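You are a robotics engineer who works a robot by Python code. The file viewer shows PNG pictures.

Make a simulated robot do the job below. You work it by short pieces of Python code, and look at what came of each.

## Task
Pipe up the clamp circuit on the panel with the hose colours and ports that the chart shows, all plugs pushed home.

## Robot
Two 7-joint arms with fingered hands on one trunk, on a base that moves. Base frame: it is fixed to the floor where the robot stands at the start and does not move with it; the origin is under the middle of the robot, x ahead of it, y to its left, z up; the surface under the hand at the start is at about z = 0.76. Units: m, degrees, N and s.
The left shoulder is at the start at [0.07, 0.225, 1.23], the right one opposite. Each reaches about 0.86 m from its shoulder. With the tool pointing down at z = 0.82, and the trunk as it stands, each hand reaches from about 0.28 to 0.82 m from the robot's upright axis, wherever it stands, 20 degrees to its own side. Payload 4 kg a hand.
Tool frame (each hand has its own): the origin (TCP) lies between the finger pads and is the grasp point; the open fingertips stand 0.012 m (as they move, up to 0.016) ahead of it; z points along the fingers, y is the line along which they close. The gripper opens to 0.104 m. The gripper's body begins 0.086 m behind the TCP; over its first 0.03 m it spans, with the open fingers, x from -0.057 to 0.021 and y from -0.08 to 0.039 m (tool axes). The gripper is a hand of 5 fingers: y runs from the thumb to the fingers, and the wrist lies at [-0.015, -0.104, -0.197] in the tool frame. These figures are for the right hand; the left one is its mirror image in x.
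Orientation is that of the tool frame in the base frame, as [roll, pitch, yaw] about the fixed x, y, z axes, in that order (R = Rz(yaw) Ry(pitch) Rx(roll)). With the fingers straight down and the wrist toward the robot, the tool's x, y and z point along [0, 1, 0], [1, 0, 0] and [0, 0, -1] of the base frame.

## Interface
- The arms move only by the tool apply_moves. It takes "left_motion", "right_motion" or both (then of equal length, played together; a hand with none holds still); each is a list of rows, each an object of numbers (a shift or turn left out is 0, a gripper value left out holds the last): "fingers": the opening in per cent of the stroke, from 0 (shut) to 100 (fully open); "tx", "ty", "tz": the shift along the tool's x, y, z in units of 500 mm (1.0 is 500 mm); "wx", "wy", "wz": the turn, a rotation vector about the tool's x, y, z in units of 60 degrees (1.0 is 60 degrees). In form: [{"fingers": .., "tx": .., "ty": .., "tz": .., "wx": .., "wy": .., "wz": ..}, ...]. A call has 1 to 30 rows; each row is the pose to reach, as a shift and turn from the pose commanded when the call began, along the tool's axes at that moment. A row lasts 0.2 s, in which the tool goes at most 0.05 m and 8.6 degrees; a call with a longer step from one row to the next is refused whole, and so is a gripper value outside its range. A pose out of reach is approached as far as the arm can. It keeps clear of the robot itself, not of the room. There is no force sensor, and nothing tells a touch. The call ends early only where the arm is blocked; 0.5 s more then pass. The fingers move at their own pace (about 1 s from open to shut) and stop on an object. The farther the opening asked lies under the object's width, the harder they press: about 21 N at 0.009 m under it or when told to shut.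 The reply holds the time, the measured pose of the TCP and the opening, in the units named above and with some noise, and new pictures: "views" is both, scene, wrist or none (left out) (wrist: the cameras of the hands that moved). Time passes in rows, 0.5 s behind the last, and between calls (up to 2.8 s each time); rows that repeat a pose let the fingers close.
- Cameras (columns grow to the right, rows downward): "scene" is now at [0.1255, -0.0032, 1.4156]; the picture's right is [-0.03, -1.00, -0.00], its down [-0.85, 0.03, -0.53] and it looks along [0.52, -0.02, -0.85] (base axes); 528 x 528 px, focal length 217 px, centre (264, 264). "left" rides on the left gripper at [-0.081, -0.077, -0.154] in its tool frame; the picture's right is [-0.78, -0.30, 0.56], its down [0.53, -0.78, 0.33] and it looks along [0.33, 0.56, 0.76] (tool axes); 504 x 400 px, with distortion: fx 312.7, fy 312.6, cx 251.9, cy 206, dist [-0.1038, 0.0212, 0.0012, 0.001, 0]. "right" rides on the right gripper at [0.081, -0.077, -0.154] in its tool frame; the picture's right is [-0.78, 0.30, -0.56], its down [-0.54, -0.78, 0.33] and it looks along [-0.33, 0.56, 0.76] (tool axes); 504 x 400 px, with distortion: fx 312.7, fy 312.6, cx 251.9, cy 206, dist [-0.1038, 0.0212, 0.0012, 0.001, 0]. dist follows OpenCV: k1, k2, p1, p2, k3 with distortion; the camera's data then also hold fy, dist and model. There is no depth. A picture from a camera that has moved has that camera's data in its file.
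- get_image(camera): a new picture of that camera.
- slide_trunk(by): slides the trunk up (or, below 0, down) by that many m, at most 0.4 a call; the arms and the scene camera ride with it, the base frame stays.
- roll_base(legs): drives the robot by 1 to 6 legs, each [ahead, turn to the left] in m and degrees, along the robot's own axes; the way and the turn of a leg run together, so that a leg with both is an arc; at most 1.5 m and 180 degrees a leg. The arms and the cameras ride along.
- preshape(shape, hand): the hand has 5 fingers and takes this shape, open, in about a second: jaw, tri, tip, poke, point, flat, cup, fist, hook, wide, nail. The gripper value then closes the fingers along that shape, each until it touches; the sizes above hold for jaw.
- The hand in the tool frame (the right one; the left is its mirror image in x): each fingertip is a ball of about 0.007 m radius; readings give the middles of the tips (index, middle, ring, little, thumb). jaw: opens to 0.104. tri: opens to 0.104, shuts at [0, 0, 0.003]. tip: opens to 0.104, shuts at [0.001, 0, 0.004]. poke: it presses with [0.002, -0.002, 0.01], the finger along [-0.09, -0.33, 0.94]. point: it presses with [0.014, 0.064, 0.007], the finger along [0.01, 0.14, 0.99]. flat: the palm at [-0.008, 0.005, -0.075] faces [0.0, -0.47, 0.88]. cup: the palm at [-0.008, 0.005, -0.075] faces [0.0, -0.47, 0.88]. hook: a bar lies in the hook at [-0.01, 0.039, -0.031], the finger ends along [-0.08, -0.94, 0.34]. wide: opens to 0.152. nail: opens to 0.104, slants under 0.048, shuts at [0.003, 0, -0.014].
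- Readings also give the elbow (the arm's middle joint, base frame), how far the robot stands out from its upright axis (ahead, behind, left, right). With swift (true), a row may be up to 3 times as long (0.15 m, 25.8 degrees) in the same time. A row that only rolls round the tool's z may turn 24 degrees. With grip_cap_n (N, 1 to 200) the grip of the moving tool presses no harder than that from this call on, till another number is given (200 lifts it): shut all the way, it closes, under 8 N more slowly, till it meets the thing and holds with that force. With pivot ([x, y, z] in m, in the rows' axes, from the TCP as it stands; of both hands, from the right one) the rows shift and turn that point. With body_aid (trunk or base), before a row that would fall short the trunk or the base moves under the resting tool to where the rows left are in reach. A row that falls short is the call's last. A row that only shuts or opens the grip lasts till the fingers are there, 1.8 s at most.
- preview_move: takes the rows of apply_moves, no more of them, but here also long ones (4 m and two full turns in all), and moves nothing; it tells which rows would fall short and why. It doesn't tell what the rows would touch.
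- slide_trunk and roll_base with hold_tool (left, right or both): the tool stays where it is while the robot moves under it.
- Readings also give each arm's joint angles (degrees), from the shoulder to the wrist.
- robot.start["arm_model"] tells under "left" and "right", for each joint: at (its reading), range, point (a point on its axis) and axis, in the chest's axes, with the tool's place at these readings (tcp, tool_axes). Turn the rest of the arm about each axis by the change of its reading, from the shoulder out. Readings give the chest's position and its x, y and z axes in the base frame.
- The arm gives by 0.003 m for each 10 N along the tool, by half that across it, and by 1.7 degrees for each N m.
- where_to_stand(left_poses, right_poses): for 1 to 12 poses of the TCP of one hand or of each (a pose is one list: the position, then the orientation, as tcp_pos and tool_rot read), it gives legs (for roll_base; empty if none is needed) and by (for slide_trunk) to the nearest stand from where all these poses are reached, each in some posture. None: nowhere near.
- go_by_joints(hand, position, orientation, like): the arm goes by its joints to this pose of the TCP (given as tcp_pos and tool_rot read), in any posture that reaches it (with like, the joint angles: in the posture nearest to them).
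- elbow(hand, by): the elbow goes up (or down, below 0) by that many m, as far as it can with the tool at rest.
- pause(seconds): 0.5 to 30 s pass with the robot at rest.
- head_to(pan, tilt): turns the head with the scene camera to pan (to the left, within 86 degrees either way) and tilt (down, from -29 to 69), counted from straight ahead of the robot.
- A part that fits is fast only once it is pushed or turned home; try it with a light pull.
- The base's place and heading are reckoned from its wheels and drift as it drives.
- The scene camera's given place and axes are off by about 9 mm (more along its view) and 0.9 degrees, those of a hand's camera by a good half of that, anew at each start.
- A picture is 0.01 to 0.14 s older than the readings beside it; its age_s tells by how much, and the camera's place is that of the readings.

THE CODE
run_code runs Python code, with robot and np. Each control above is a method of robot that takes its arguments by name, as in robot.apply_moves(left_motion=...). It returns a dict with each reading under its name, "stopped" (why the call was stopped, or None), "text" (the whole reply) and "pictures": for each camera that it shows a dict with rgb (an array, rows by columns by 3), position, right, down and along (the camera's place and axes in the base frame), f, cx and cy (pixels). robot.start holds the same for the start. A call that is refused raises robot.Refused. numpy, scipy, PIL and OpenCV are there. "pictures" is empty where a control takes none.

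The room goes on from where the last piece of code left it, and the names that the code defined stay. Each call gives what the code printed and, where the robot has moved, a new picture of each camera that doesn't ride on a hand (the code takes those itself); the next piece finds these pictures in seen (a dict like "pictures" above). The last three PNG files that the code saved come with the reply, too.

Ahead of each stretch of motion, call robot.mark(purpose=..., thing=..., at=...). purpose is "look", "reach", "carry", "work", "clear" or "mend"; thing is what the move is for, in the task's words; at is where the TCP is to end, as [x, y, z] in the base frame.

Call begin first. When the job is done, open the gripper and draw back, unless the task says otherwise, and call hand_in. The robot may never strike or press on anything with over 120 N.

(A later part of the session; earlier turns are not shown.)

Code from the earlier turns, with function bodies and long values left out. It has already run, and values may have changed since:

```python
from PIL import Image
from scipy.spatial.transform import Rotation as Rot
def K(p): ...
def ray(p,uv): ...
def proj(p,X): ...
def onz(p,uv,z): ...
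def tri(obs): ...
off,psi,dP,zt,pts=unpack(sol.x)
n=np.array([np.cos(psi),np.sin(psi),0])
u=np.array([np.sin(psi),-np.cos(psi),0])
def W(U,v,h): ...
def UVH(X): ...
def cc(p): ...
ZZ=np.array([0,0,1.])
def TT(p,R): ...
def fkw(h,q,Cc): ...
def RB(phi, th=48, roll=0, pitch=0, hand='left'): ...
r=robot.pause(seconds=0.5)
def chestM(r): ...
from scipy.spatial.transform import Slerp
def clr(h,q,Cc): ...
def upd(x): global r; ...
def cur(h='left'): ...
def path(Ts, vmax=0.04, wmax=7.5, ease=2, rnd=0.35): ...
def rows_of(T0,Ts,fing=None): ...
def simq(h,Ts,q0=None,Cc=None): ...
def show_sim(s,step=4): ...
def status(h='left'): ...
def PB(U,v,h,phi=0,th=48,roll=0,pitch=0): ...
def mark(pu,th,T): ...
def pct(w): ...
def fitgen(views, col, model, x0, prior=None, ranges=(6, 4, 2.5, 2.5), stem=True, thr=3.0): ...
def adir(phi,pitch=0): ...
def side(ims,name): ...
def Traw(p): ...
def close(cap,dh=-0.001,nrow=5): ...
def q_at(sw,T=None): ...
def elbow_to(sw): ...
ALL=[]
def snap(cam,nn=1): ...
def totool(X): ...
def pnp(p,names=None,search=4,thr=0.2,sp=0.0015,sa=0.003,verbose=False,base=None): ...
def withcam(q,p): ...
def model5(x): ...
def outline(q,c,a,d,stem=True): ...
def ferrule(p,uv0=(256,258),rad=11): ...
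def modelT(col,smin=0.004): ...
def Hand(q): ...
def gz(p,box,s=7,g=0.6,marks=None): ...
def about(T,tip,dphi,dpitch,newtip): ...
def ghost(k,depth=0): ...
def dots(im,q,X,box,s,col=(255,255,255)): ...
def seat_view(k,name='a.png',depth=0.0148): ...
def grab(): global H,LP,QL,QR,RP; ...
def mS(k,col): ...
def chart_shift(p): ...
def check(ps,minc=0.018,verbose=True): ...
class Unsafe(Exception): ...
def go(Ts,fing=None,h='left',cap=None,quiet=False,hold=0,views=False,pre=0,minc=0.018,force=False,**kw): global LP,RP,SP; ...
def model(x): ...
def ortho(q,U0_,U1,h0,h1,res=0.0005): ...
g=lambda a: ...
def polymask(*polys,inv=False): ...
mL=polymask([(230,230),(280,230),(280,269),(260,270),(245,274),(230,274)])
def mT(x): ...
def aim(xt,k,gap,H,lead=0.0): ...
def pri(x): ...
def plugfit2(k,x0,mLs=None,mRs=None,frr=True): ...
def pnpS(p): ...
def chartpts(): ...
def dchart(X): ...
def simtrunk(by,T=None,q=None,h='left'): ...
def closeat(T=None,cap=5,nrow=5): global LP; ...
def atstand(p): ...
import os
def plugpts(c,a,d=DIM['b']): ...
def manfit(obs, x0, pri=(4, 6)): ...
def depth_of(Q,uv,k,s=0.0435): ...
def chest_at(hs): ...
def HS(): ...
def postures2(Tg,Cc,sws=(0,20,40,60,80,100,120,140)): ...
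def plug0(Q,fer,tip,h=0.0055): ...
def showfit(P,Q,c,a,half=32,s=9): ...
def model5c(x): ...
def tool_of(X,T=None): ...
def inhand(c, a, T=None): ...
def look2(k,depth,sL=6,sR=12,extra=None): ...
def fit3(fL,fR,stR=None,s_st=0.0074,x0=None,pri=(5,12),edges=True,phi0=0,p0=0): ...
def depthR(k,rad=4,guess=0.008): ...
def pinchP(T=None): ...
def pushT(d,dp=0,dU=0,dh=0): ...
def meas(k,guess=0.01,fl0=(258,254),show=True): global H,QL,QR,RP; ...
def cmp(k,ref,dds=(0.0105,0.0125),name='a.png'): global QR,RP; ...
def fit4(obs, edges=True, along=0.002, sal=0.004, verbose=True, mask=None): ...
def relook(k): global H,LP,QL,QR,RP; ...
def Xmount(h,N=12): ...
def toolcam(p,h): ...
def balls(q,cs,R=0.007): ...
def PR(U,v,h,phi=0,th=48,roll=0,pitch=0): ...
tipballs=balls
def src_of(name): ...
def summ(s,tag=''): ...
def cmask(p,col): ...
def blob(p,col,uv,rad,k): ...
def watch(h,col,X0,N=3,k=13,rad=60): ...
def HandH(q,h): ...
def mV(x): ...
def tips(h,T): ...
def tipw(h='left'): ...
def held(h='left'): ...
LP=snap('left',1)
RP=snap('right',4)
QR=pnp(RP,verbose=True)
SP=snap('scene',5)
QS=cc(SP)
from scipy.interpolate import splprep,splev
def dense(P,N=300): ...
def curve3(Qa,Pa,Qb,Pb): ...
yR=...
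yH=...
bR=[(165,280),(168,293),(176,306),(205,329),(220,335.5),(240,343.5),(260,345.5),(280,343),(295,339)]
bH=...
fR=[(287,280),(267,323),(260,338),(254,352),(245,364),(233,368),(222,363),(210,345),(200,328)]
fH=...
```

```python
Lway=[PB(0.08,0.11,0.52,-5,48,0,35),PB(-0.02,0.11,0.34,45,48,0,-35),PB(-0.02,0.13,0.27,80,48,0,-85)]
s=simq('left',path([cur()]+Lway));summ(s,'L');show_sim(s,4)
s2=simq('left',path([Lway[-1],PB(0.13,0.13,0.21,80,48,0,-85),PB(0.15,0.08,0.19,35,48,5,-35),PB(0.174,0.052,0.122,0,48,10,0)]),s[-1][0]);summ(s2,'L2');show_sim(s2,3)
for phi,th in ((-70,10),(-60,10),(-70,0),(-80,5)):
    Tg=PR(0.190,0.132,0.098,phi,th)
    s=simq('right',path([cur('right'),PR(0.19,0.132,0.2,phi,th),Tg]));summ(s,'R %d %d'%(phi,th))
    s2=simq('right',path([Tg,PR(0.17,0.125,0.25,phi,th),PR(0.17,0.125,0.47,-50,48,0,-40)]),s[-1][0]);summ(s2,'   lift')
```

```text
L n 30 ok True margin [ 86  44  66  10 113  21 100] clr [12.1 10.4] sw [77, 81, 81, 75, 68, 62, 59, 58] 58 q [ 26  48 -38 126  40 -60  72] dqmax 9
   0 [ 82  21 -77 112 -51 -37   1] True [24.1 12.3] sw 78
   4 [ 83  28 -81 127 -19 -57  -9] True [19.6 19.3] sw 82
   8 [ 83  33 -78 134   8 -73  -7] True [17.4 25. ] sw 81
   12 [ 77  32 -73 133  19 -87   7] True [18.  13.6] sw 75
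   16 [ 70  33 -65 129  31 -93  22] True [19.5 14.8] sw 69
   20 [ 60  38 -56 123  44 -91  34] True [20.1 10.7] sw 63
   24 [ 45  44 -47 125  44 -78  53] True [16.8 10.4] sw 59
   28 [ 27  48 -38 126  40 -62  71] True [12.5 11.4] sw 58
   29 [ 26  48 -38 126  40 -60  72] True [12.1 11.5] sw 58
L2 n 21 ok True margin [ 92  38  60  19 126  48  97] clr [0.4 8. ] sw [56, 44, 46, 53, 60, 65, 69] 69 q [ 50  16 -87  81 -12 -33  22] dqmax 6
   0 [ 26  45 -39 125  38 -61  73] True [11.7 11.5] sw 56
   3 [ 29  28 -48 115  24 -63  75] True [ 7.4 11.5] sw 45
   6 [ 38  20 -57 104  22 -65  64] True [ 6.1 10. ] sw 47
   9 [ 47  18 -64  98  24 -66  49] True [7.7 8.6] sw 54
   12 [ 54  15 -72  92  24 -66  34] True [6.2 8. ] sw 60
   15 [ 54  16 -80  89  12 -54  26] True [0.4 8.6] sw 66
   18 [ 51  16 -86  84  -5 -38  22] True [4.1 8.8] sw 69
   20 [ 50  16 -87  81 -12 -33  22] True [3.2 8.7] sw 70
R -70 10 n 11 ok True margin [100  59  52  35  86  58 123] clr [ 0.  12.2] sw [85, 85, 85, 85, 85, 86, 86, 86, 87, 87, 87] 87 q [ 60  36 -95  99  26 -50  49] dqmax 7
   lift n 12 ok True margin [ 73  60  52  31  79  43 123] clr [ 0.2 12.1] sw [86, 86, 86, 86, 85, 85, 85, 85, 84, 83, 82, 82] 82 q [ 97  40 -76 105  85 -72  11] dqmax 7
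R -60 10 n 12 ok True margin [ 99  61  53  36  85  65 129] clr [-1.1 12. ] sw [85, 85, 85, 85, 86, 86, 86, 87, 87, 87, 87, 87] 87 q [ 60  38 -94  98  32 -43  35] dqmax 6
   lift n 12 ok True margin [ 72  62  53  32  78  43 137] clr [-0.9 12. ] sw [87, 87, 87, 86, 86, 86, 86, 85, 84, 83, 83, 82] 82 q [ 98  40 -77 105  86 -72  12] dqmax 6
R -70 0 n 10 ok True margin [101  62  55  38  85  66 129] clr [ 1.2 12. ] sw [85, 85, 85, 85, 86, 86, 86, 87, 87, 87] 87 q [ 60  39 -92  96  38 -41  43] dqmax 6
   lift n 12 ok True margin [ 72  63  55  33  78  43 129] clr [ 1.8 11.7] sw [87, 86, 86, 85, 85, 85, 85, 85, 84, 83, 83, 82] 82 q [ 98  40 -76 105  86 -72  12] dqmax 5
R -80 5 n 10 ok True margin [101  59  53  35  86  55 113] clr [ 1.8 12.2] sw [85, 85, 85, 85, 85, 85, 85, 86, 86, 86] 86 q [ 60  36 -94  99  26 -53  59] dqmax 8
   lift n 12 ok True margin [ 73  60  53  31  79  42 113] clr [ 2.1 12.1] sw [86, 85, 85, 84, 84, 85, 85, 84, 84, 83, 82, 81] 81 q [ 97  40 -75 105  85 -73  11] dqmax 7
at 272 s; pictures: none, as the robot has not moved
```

```python
def checkh(h,ps,minc=0.018,q0=None):
    s=simq(h,ps,q0);c=np.array([x[2] for x in s]);c0=clr(h,r[h+'_joint angles'],chestM(r));ok=all(x[1] for x in s)
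    good=ok and c[:,0].min()>=min(minc,c0[0]-0.002) and c[:,1].min()>=min(0.015,c0[1]-0.002)
    if not good: summ(s,'UNSAFE '+h)
    return good,s
def mutual(sL,sR):
    Cc=chestM(r);out=[]
    for a_,b_ in zip(sL,sR):
        A,ra=balls('left',a_[0],Cc);B,rb=balls('right',b_[0],Cc)
        A=np.vstack([A[:14],A[28:],fkw('left',a_[0],Cc)[0][:3,3]]);ra=np.r_[ra[:14],ra[28:],0.02];B=np.vstack([B[:14],B[28:],fkw('right',b_[0],Cc)[0][:3,3]]);rb=np.r_[rb[:14],rb[28:],0.02]
        out.append((np.linalg.norm(A[:,None]-B[None],axis=2)-ra[:,None]-rb[None]).min())
    return np.array(out)
def go2(TL=None,TR=None,fL=None,fR=None,cap=None,views=True,minc=0.018,minm=0.02,dL=0,dR=0,stretch=False,dry=False,hold=0,kL={},kR={},**kw):
    global LP,RP
    P={};T0={h:cur(h) for h in ('left','right')}
    for h,Ts,dl,k2 in (('left',TL,dL,kL),('right',TR,dR,kR)):
        P[h]=[T0[h]]*dl+(path([T0[h]]+list(Ts),**{**kw,**k2}) if Ts is not None else [T0[h]])
    N=max(len(p) for p in P.values())+hold
    for h in P:
        p=P[h]
        if stretch and 1<len(p)<N-hold:
            p=[T0[h]]+p;t=np.linspace(0,len(p)-1,N-hold+1)[1:];sl=Slerp(np.arange(len(p)),Rot.from_matrix([x[:3,:3] for x in p]));X=np.array([x[:3,3] for x in p])
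            p=[TT(np.array([np.interp(ti,np.arange(len(X)),X[:,j]) for j in range(3)]),sl(ti).as_matrix()) for ti in t]
        P[h]=p+[p[-1]]*(N-len(p))
    okL,sL=checkh('left',P['left'],minc);okR,sR=checkh('right',P['right'],minc);m=mutual(sL,sR)
    if dry: summ(sL,'L');summ(sR,'R');print('mutual %.3f at %d/%d end %.3f'%(m.min(),m.argmin(),N,m[-1]));return sL,sR
    if not(okL and okR) or m.min()<minm: print('mutual',m.min());raise Unsafe()
    F={}
    for h,f in (('left',fL),('right',fR)):
        F[h]=None if f is None else ([f]*N if not hasattr(f,'__len__') else list(np.interp(np.linspace(0,1,N),np.linspace(0,1,len(f)),f)))
    mv=[h for h,Ts,f in (('left',TL,fL),('right',TR,fR)) if Ts is not None or f is not None]
    ex={} if cap is None else dict(grip_cap_n=cap)
    for i in range(0,N,30):
        a={h+'_motion':rows_of(T0[h],P[h][i:i+30],None if F[h] is None else F[h][i:i+30]) for h in mv}
        if views and i+30>=N: a['views']='wrist'
        upd(robot.apply_moves(**a,**ex))
        for h in mv: T0[h]=P[h][min(i+29,N-1)]
        if r['stopped']: break
    for h in mv:
        if h in r['pictures']:
            p=dict(r['pictures'][h],cam=h,t=r['time']);ALL.append(p)
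            if h=='left': LP=p
            else: RP=p
        status(h);e=cur(h)[:3,3]-P[h][-1][:3,3];print('   err',np.round(np.array([e@u,-e@n,e[2]])*1000,1),'tipw',tipw(h))
    return not r['stopped']
Tpre=PR(0.192,0.128,0.155,-78,5,-15)
go2(Lway,[Tpre],dry=True,stretch=True)
mark('mend','fallen yellow hose, pick it up by its upper strand',PR(0.19,0.132,0.098))
go2(Lway,[Tpre],fL=pct(0.03),fR=pct(0.026),stretch=True,wmax=8.3)
LP=snap('left',2);RP=snap('right',2);QL=pnp(LP,verbose=True);QR=pnp(RP,verbose=True)
side([Image.fromarray(g(LP['rgb'])).resize((756,600)),Image.fromarray(g(RP['rgb'])).resize((756,600))],'a.png')
```

```text
L n 30 ok True margin [ 86  44  66  10 113  21 100] clr [12.1 10.4] sw [77, 81, 81, 75, 68, 62, 59, 58] 58 q [ 26  48 -38 126  40 -60  72] dqmax 9
R n 30 ok True margin [ 97  55  52  41  84  52 128] clr [9.2 9.5] sw [85, 85, 85, 85, 86, 87, 88, 89] 89 q [ 73  32 -95  94  55 -63  43] dqmax 1
mutual 0.101 at 14/30 end 0.102
t 278.9 left UVH [-18.9 130.9 269.3] q [ 27  49 -39 126  40 -59  74] sw 60 clr [12.  11.6] grip 0.0317 hs 0.535 
   err [ 1.1  0.9 -0.7] tipw 45.1
t 278.9 right UVH [192.1 127.5 153.1] q [ 73  32 -96  94  55 -63  44] sw 90 clr [9.1 9.5] grip 0.0237 hs 0.535 
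   err [ 0.1 -0.5 -1.9] tipw 40.9
pnp left ['RI', 'RO', 'MB', 'MY', 'FO'] shift mm [ 0.9 -0.1  0.6] deg [0.02 0.07 0.03] rms 0.02
pnp right ['FO'] shift mm [-0.1  1.6  0.3] deg [-0.08 -0.01  0.01] rms 0.01
at 279 s; pictures: scene, a.png
```

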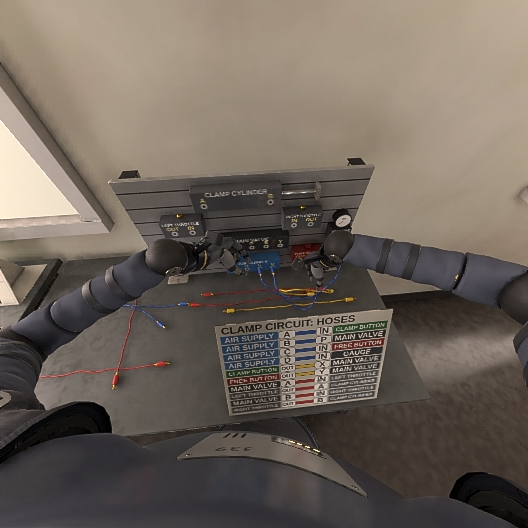

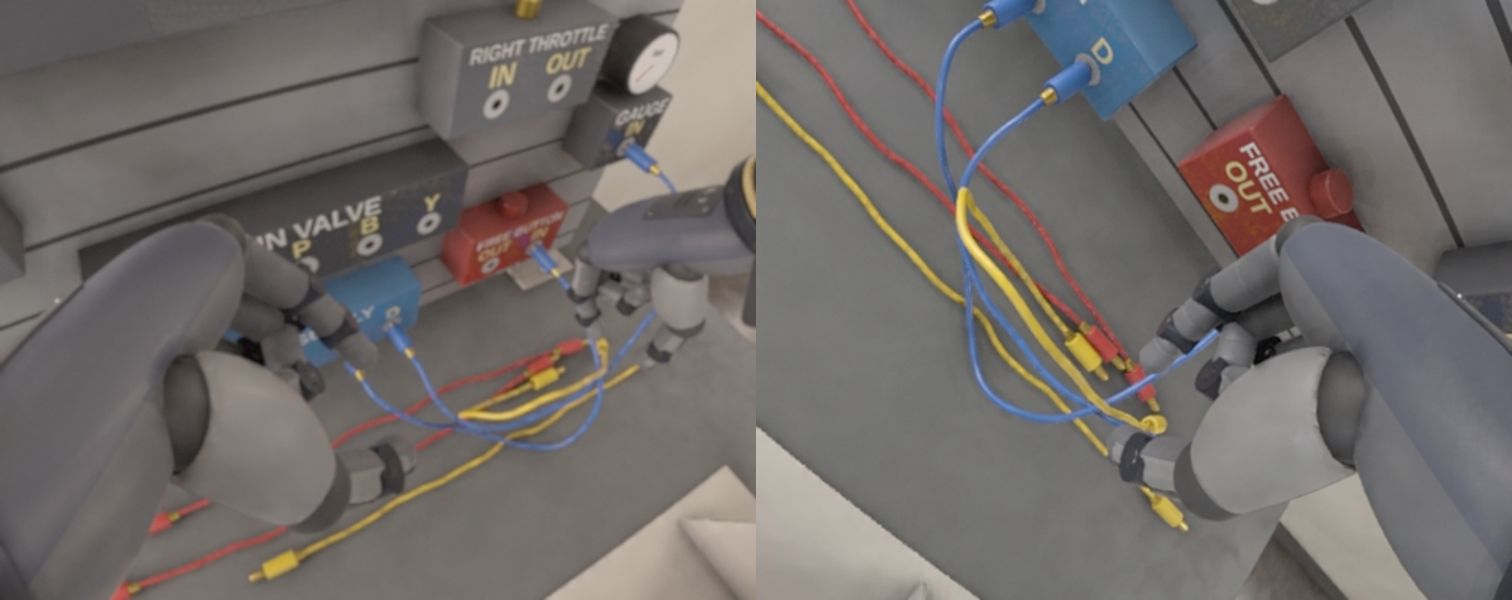

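```python
Y3=np.array([[117,129,120],[139,135,130],[154,135,126],[174,133,116],[194,132,107],[214,125,92],[234,116,71],[257,108,52],[289,87,18]])/1000
B3=np.array([[99,110,55],[144,124,52],[164,126,53],[191,129,63],[214,126,67],[235,125,106],[247,126,143],[212,121,83],[216,107,96]])/1000
mk=lambda Q:[(*p,(255,0,255)) for p in proj(Q,[W(*x) for x in Y3])]+[(*p,(0,255,0)) for p in proj(Q,[W(*x) for x in B3])]
side([gz(LP,(295,190,455,310),s=6,marks=mk(QL)),gz(RP,(125,120,310,310),s=5,marks=mk(QR))],'a.png');os.remove('t.png')
```

```text
at 279 s; pictures: a.png
```

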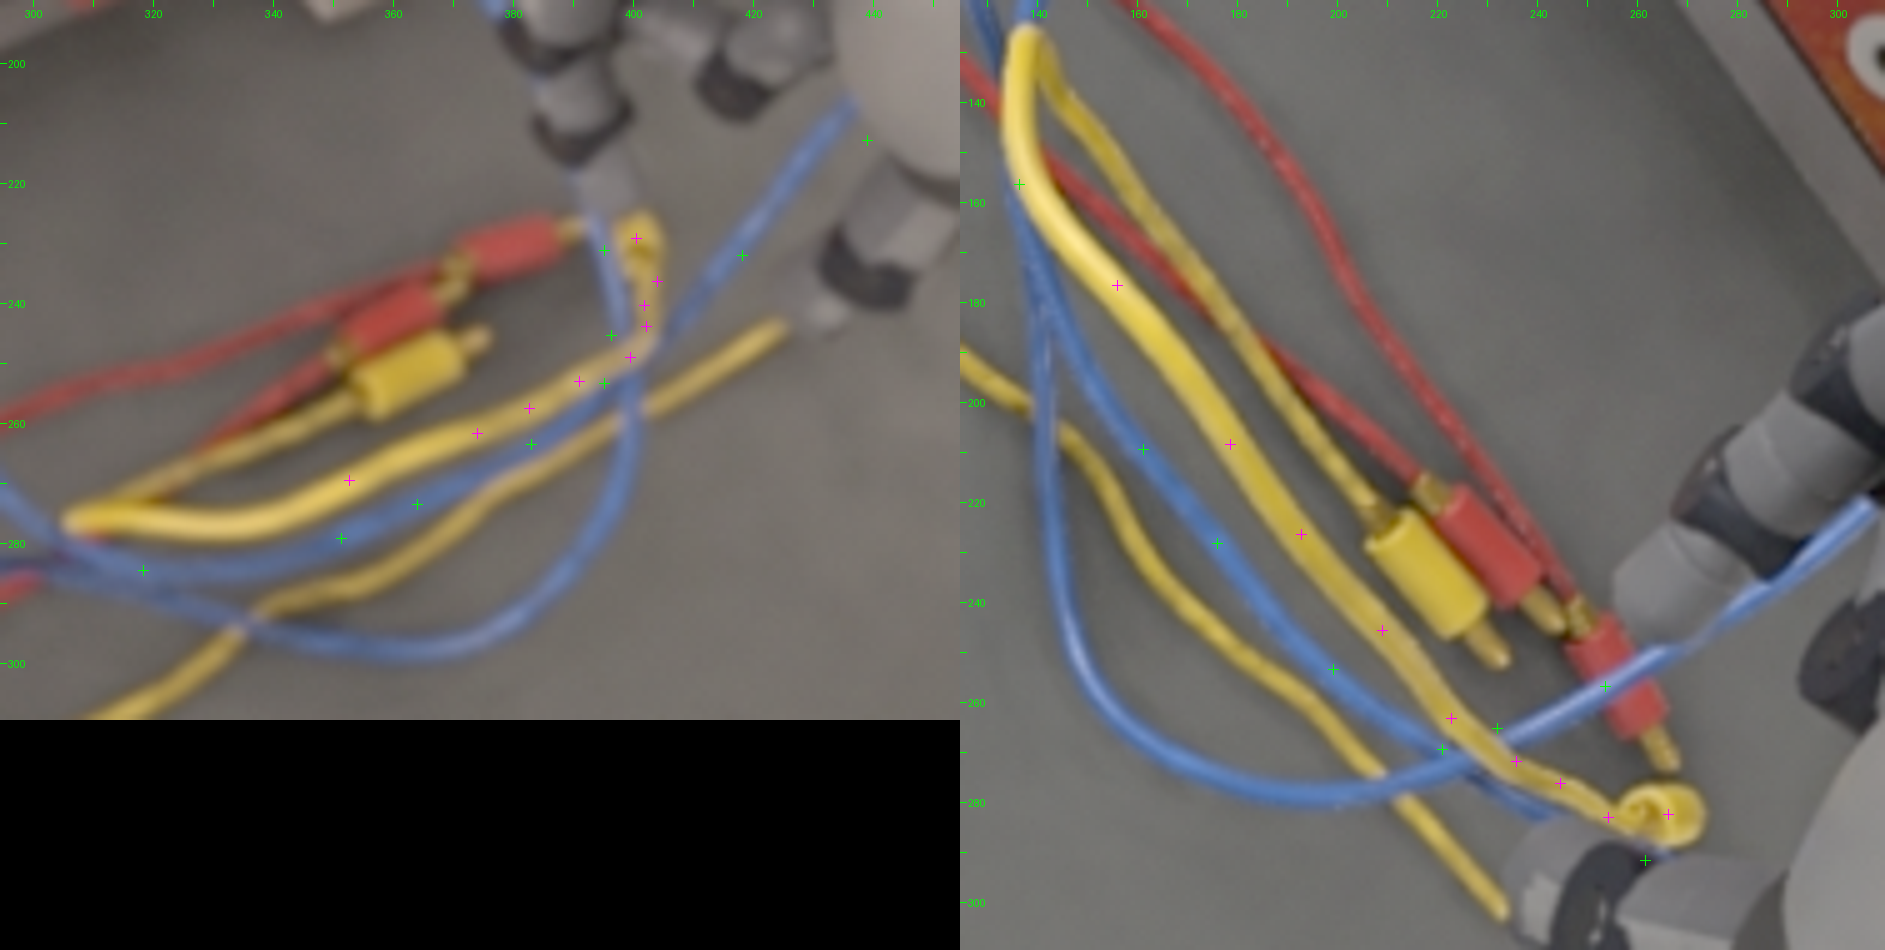

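```python
HR_=HandH(QR,'right');dcor=cur('right')[:3,3]-HR_[:3,3];print(dcor)
Rr=RB(-80,5,-15,0,'right');Tg=TT(W(0.188,0.1323,0.1095)+Rr[:,2]*0.008+dcor,Rr)
go2(None,[Tg],vmax=0.02)
i1=gz(RP,(190,200,310,320),s=5)
upd(robot.apply_moves(right_motion=rows_of(cur('right'),[cur('right')],0),grip_cap_n=8,views='wrist'));status('right');print(tipw('right'))
RP=dict(r['pictures']['right'],cam='right',t=r['time']);LP=snap('left',2)
side([i1,gz(RP,(190,200,310,320),s=5),gz(LP,(340,190,460,310),s=5)],'a.png');os.remove('t.png')
```

```text
[ 0.001  -0.0001 -0.    ]
t 280.4 right UVH [190.  134.  102.6] q [ 68  30 -97  90  50 -60  47] sw 90 clr [ 6.5 10. ] grip 0.0237 hs 0.535 
   err [1.  0.7 0.9] tipw 40.9
t 281.7 right UVH [190.2 133.9 102.3] q [ 68  30 -97  90  50 -60  47] sw 90 clr [ 6.4 10.1] grip 0.0 hs 0.535 
9.2
at 282 s; pictures: scene, a.png
```

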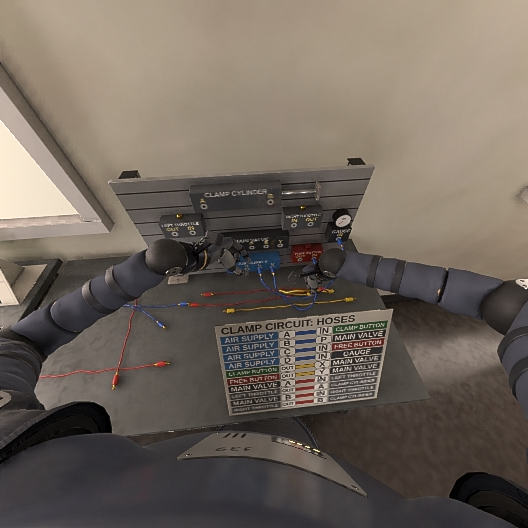

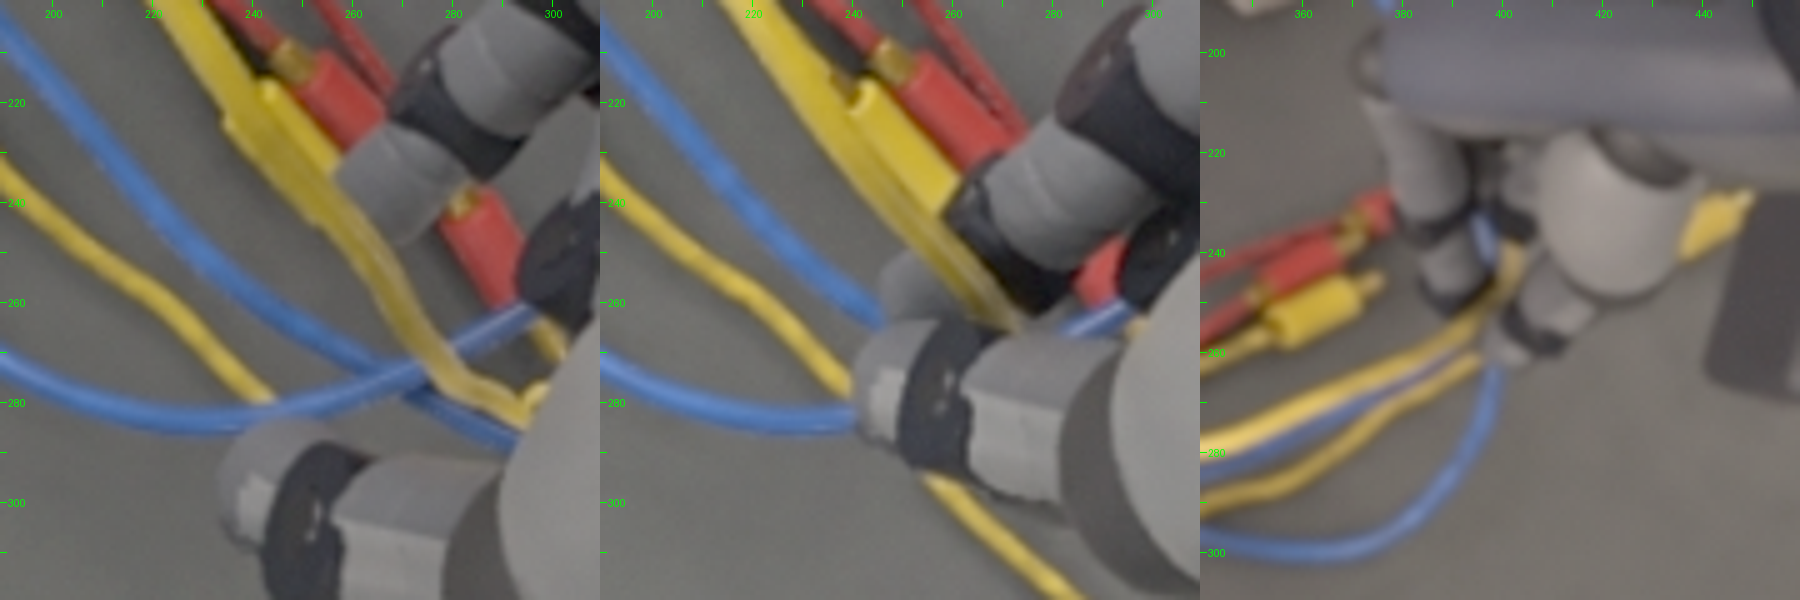

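```python
mark('mend','lift the fallen yellow hose',PR(0.19,0.125,0.48))
go2(None,[PR(0.178,0.122,0.24,-80,5,-15)],vmax=0.025)
LP=snap('left',1)
side([Image.fromarray(g(LP['rgb'])).resize((756,600)),Image.fromarray(g(RP['rgb'])).resize((756,600))],'a.png')
```

```text
t 284.4 right UVH [176.3 122.5 241.4] q [ 81  31 -91  99  62 -73  45] sw 88 clr [14.7  9. ] grip 0.0 hs 0.533 
   err [-1.7  0.5  1.4] tipw 6.4
at 285 s; pictures: scene, a.png
```

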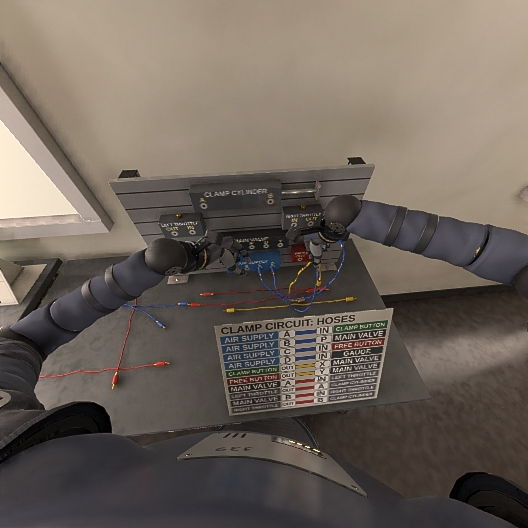

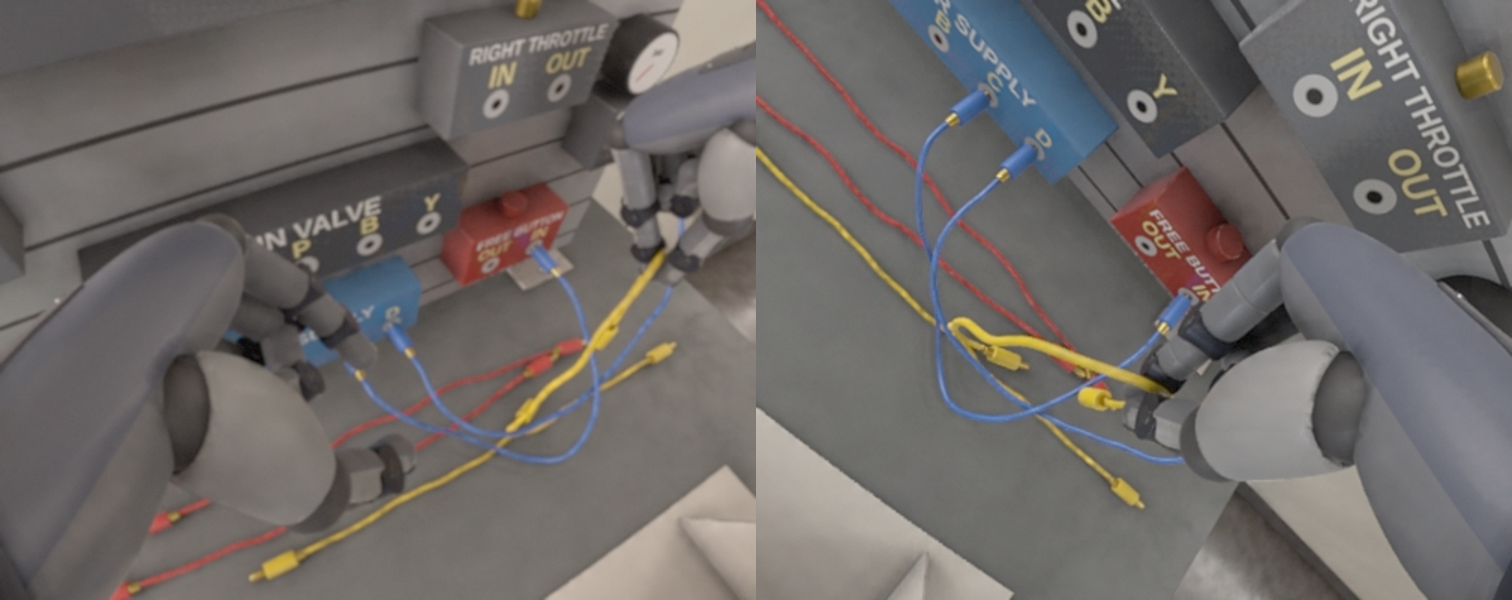

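```python
go2(None,[PR(0.182,0.118,0.33,-80,5,-15),PR(0.19,0.125,0.49,-80,5,-10)],vmax=0.022,ease=4)
LP=snap('left',1);SP=snap('scene',1)
side([Image.fromarray(g(LP['rgb'])).resize((756,600)),Image.fromarray(g(RP['rgb'])).resize((756,600))],'a.png')
```

```text
t 290.8 right UVH [192.  125.5 488.4] q [103  33 -78  97  83 -90  38] sw 85 clr [ 31.2 100. ] grip 0.0 hs 0.533 
   err [ 2.   0.5 -1.6] tipw 6.4
at 292 s; pictures: scene, a.png
```

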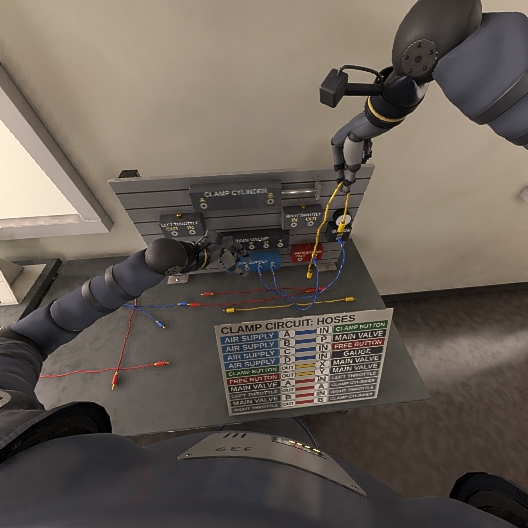

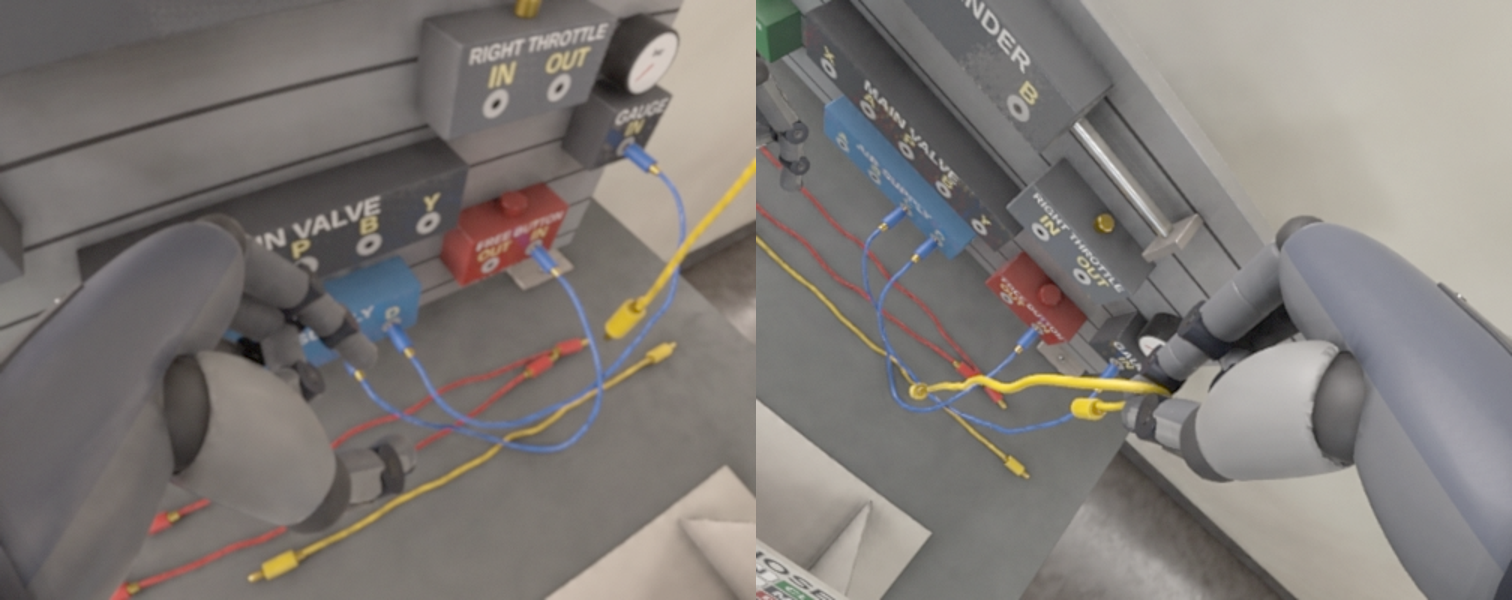

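```python
X,e=tri([(cc(LP),(415,212)),(cc(RP),(108.5,261)),(cc(SP),(309.5,275))]);print(np.round(UVH(X)*1000),e)
o2,ps2=watch('left','y',X,N=5,k=9,rad=40);print(o2)
RP=snap('right',1);SP=snap('scene',1);QR=pnp(RP);QL=pnp(ps2[-1]);LP=ps2[-1]
side([gz(LP,(375,170,455,250),s=6),gz(RP,(70,220,150,300),s=6),gz(SP,(290,200,370,290),s=6)],'a.png');os.remove('t.png')
```

```text
[162. 138. 206.] [np.float64(0.009144784679723371), np.float64(0.008836786301181052), np.float64(0.0026733210027190604)]
[array([435.2092, 223.6175]), array([435.238 , 223.7012]), array([435.1918, 223.6293]), array([435.2878, 223.5521]), array([435.2222, 223.5581])]
at 295 s; pictures: a.png
```

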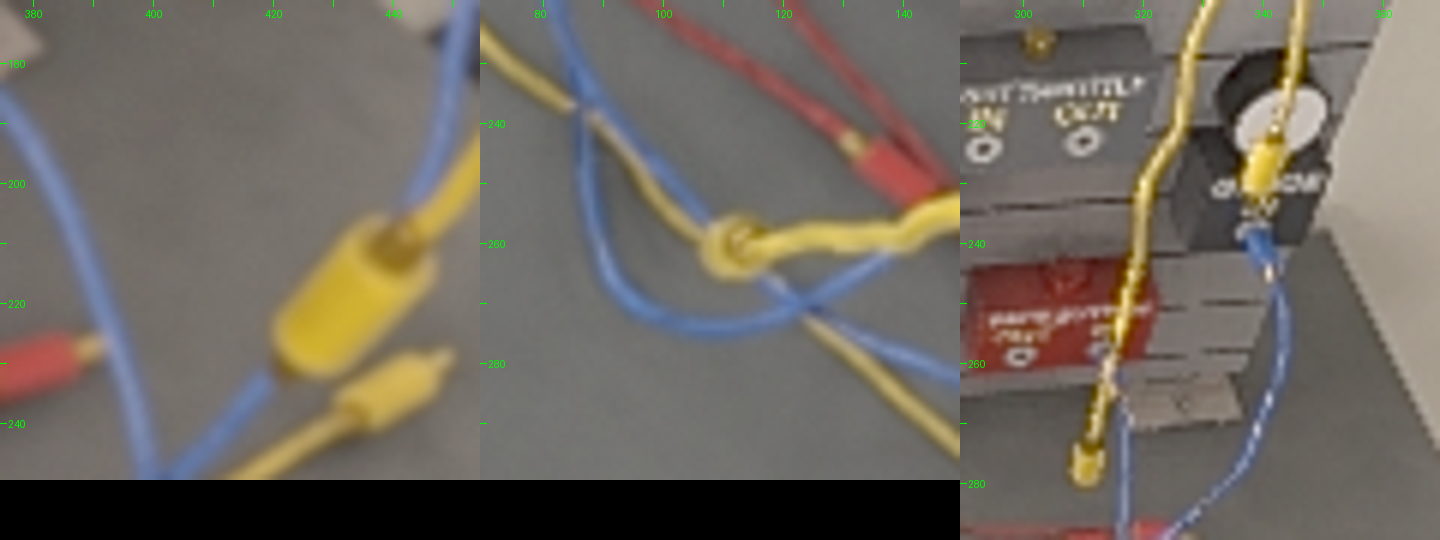

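```python
QS=cc(SP);X,e=tri([(QL,(433.5,219)),(QR,(112,260.5)),(QS,(310.3,276.7))]);print(np.round(UVH(X)*1000,1),np.round(e,4))
Xh=np.array([0.165,0.138,UVH(X)[2]]);PHI=60;a0=adir(PHI)
Rl=RB(PHI,48,0,-87);Tso=TT(W(*Xh)+a0*0.035+ZZ*0.006,Rl)
mark('reach','hanging plug of the yellow hose',TT(W(*Xh),Rl))
go2([Tso],None,vmax=0.035,fL=pct(0.028))
upd(robot.pause(seconds=5))
def sample(h,col,X0,N=3,k=13,rad=60):
    out=[];ps=[]
    for i in range(N):
        upd(robot.pause(seconds=0.5));p=dict(robot.get_image(camera=h)['pictures'][h],cam=h,t=r['time']);q=cc(p);b=blob(p,col,proj(q,X0),rad,k);ps.append(p);out.append(None if b is None else b[0].round(1))
    return out,ps
o2,ps2=sample('left','y',W(*Xh),N=3);print(o2,[p['t'] for p in ps2])
LP=ps2[-1];RP=snap('right',1);SP=snap('scene',1);QR=pnp(RP);QL=pnp(LP,verbose=True);QS=cc(SP)
side([gz(LP,(220,190,340,310),s=5),gz(RP,(70,220,150,300),s=6),gz(SP,(280,230,340,300),s=8)],'a.png');os.remove('t.png')
```

```text
[165.5 145.9 210.8] [0.0009 0.0005 0.0014]
t 297.4 left UVH [134.4 119.3 217.5] q [ 40  26 -54  98  50 -51  50] sw 51 clr [9.3 7.3] grip 0.0257 hs 0.533 
   err [-0.2 -1.2  0.8] tipw 42.4
[array([293.5, 259. ]), array([302.4, 264.2]), array([299.2, 262.6])] [303.5, 304.1, 305.5]
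pnp left ['RI', 'RO'] shift mm [-0.2  1.3  0.5] deg [-0.02  0.01 -0.06] rms 0.02
at 306 s; pictures: scene, a.png
```

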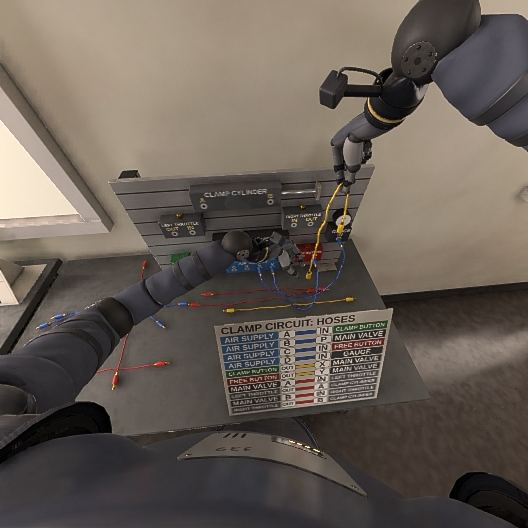

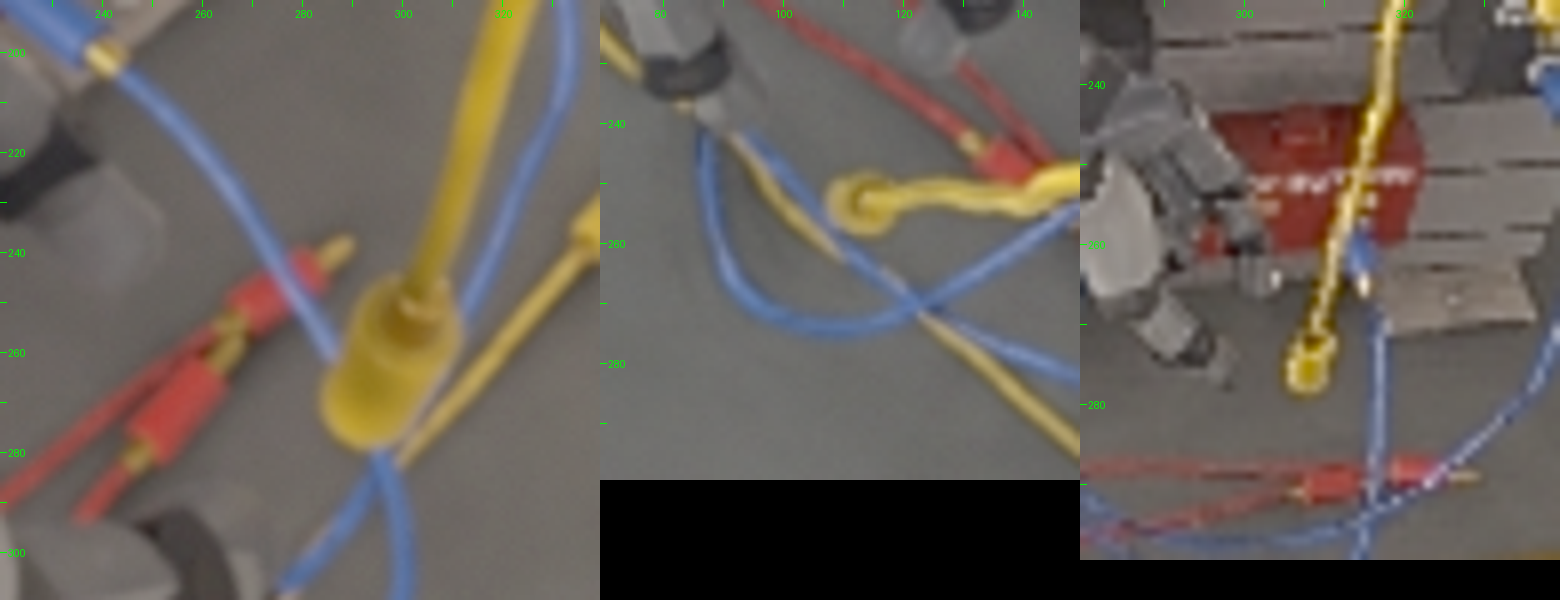

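```python
m2=np.mean(o2,0);hc=0.2105
Xm=onz(QL,m2,zt+hc);print(np.round(UVH(Xm)*1000,1));X,e=tri([(QL,(297.8,262)),(QR,(113.3,253.3)),(QS,(308,275))]);print(np.round(UVH(X)*1000,1),np.round(e,4))
o=fitgen([(QL,None,None)],'y',mV,np.r_[UVH(Xm),0,0],prior=lambda x:np.r_[(x[2]-hc)/0.001,x[3]/12,x[4]/12],stem=False);print(o[0])
H=Hand(QL);dcor=cur()[:3,3]-H[:3,3]
def airpose(c,R,phi,deep=0.0025,back=0.0025,h='left'):
    pin=np.array([-0.0005 if h=='left' else 0.0005,-0.0004,0.0037]);return TT(c+ZZ*back-adir(phi)*deep-R@pin,R)
Tg=airpose(Xm+dcor,Rl,PHI)
go2([Tg],None,vmax=0.012)
upd(robot.pause(seconds=4))
o2,ps2=sample('left','y',Xm,N=3);print(o2)
LP=ps2[-1];QL=pnp(LP,verbose=True);H=Hand(QL)
def airoff(Q,h,phi,x0,col):
    o=fitgen([(Q,mL if h=='left' else mL[:,::-1],None)],col,mV,x0,prior=lambda x:np.r_[(x[2]-x0[2])/0.001,x[3]/8,x[4]/8],stem=False);c,a,d=mV(o[0])
    Hh=HandH(Q,h);P=Hh[:3,3]+Hh[:3,:3]@np.array([0,-0.0004,0.0037]);a0=adir(phi);dd=c-P
    print('fit',o[0].round(4),'deep %.1f right %.1f ahead %.1f'%(dd@a0*1000,dd@np.cross(a0,ZZ)*1000,-dd[2]*1000));return c,a,dd
ims=[]
for p in ps2:
    Q=withcam(QL,p);c,a,dd=airoff(Q,'left',PHI,np.r_[UVH(Xm),0,0],'y');b=(210,215,300,315);ims.append(dots(gz(p,b,s=5),Q,np.vstack([plugpts(c,a),tipballs(Q,tips('left',H))]),b,5))
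side(ims,'a.png');os.remove('t.png')
```

```text
[161.7 139.7 210.5]
[160.7 138.7 210.4] [0.0011 0.001  0.0011]
[ 0.1641  0.1381  0.2042 -0.6258 -2.6672]
t 307.1 left UVH [160.7 139.8 214.7] q [ 39  22 -55  99  45 -52  53] sw 48 clr [7.  9.3] grip 0.0257 hs 0.533 
   err [-0.9  1.4  0.3] tipw 42.4
[array([247.5, 271.6]), array([247.7, 271.4]), array([247.5, 270.9])]
pnp left ['RI', 'RO'] shift mm [0.3 1.4 1. ] deg [-0.01  0.05 -0.07] rms 0.03
fit [ 0.1605  0.1405  0.2104  1.3524 -1.9889] deep 2.8 right -2.0 ahead 1.4
fit [ 0.1605  0.1407  0.2105  1.5782 -1.5025] deep 2.7 right -2.2 ahead 1.3
fit [ 0.1611  0.14    0.2105  3.0125 -2.9632] deep 2.5 right -1.3 ahead 1.3
at 313 s; pictures: scene, a.png
```

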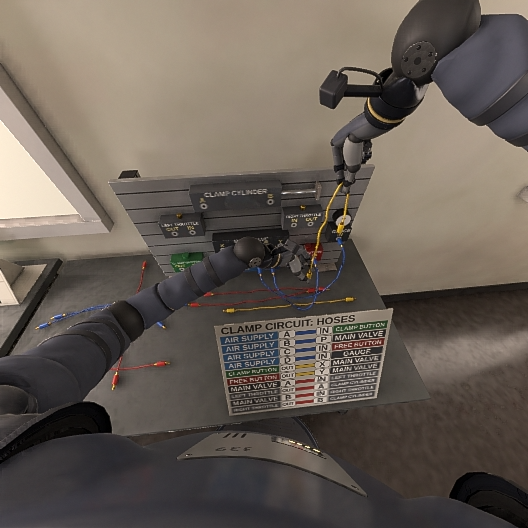

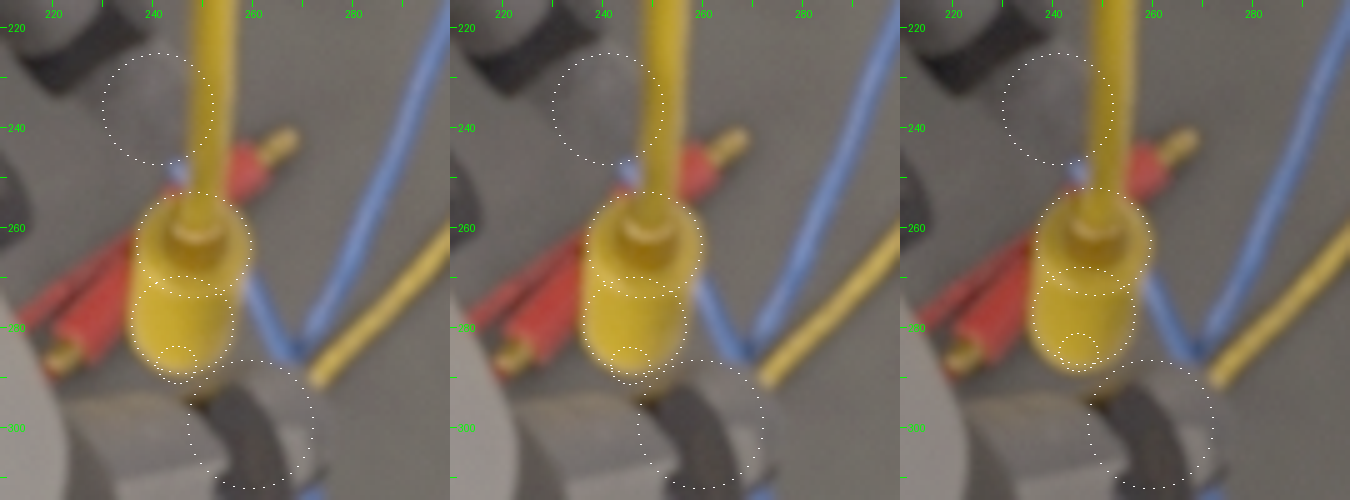

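```python
rt=np.cross(a0,ZZ);T=cur().copy();T[:3,3]+=a0*0.0004-rt*0.001+ZZ*0.001
upd(robot.apply_moves(left_motion=rows_of(cur(),[T]*6,[pct(0.022),pct(0.017),pct(0.012),pct(0.007),0,0]),grip_cap_n=5,views='wrist'));status();print(tipw(),np.array(r['left_fingertips'])[[0,4]])
LP=dict(r['pictures']['left'],cam='left',t=r['time']);ALL.append(LP);QL=pnp(LP);H=Hand(QL);RP=snap('right',2);QR=pnp(RP)
c,a,dd=airoff(QL,'left',PHI,np.r_[UVH(Xm),0,0],'y')
side([dots(gz(LP,b,s=6),QL,np.vstack([plugpts(c,a),tipballs(QL,tips('left',H))]),b,6),showfit(RP,QR,c,a,half=30,s=9)],'a.png')
```

```text
t 315.3 left UVH [159.7 139.3 213.7] q [ 39  22 -55  99  45 -52  53] sw 48 clr [7.  9.3] grip 0.0134 hs 0.533 
23.4 [[-0.0013  0.0122  0.0033]
 [ 0.0001 -0.0112  0.0014]]
fit [ 0.1593  0.1383  0.2109 -0.784   0.9116] deep 4.3 right 0.4 ahead 1.7
at 315 s; pictures: scene, a.png
```

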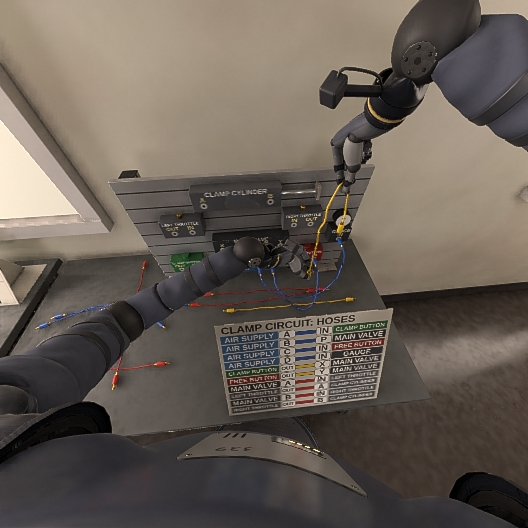

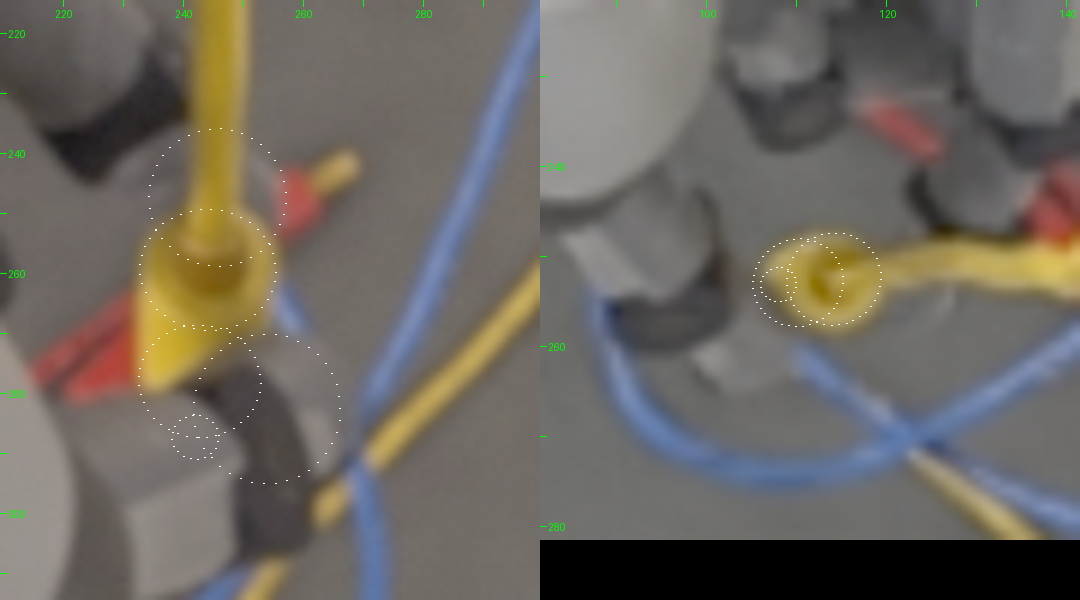

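```python
T=cur().copy();T[:3,3]+=a0*0.0015
upd(robot.apply_moves(left_motion=rows_of(cur(),[T]*4,0),grip_cap_n=5,views='wrist'));status();print(tipw(),np.array(r['left_fingertips'])[[0,4]])
LP=dict(r['pictures']['left'],cam='left',t=r['time']);ALL.append(LP);QL=pnp(LP);H=Hand(QL);RP=snap('right',2);QR=pnp(RP)
c,a,dd=airoff(QL,'left',PHI,np.r_[UVH(Xm),0,0],'y')
side([dots(gz(LP,b,s=6),QL,np.vstack([plugpts(c,a),tipballs(QL,tips('left',H))]),b,6),showfit(RP,QR,c,a,half=30,s=9)],'a.png')
Ltr=[PB(0.165,0.10,0.18,35,48,0,-45),PB(0.172,0.06,0.135,5,48,8,-5),PB(0.174,0.054,0.12,0,48,10,0)]
Rtr=[PR(0.25,0.17,0.39,-80,5,-12),PR(0.30,0.19,0.27,-80,5,-15),PR(0.305,0.19,0.245,-80,5,-15)]
sL,sR=go2(Ltr,Rtr,dry=True,stretch=True)
for sw in (80,100): 
    q=q_at(sw);summ(simq('left',path([cur()]+Ltr),q),'sw%d'%sw)
```

```text
t 316.2 left UVH [159.1 138.  215.2] q [ 39  22 -55  99  45 -52  53] sw 48 clr [7.2 9.1] grip 0.0127 hs 0.533 
23.6 [[-0.0013  0.0122  0.0033]
 [-0.0012 -0.0114  0.0019]]
fit [ 0.1579  0.1376  0.2114 -2.6904  0.8153] deep 4.6 right -0.4 ahead 1.2
UNSAFE left n 16 ok True margin [106  37  61  46 119  53 120] clr [0.4 7.6] sw [48, 52, 56, 60, 63, 66, 68, 69] 68 q [ 49  16 -85  81 -11 -33  20] dqmax 7
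L n 16 ok True margin [106  37  61  46 119  53 120] clr [0.4 7.6] sw [48, 52, 56, 60, 63, 66, 68, 69] 68 q [ 49  16 -85  81 -11 -33  20] dqmax 7
R n 16 ok True margin [ 67  57  58  31  82  25 133] clr [ 9.7 14.8] sw [84, 84, 84, 85, 86, 87, 88, 89] 90 q [ 79  55 -89 111  65 -68  34] dqmax 2
mutual 0.080 at 6/16 end 0.116
sw80 n 16 ok True margin [ 90  35  34  46 113  69  95] clr [0.4 7.6] sw [80, 85, 90, 94, 97, 98, 99, 97] 97 q [  67   13 -112   81  -17  -37   52] dqmax 9
sw100 n 16 ok True margin [ 70  25  10  46 112  72  70] clr [0.4 7.6] sw [101, 110, 121, 130, 129, 127, 126, 125] 125 q [  82    4 -137   81  -17  -43   80] dqmax 9
at 316 s; pictures: scene, a.png
```

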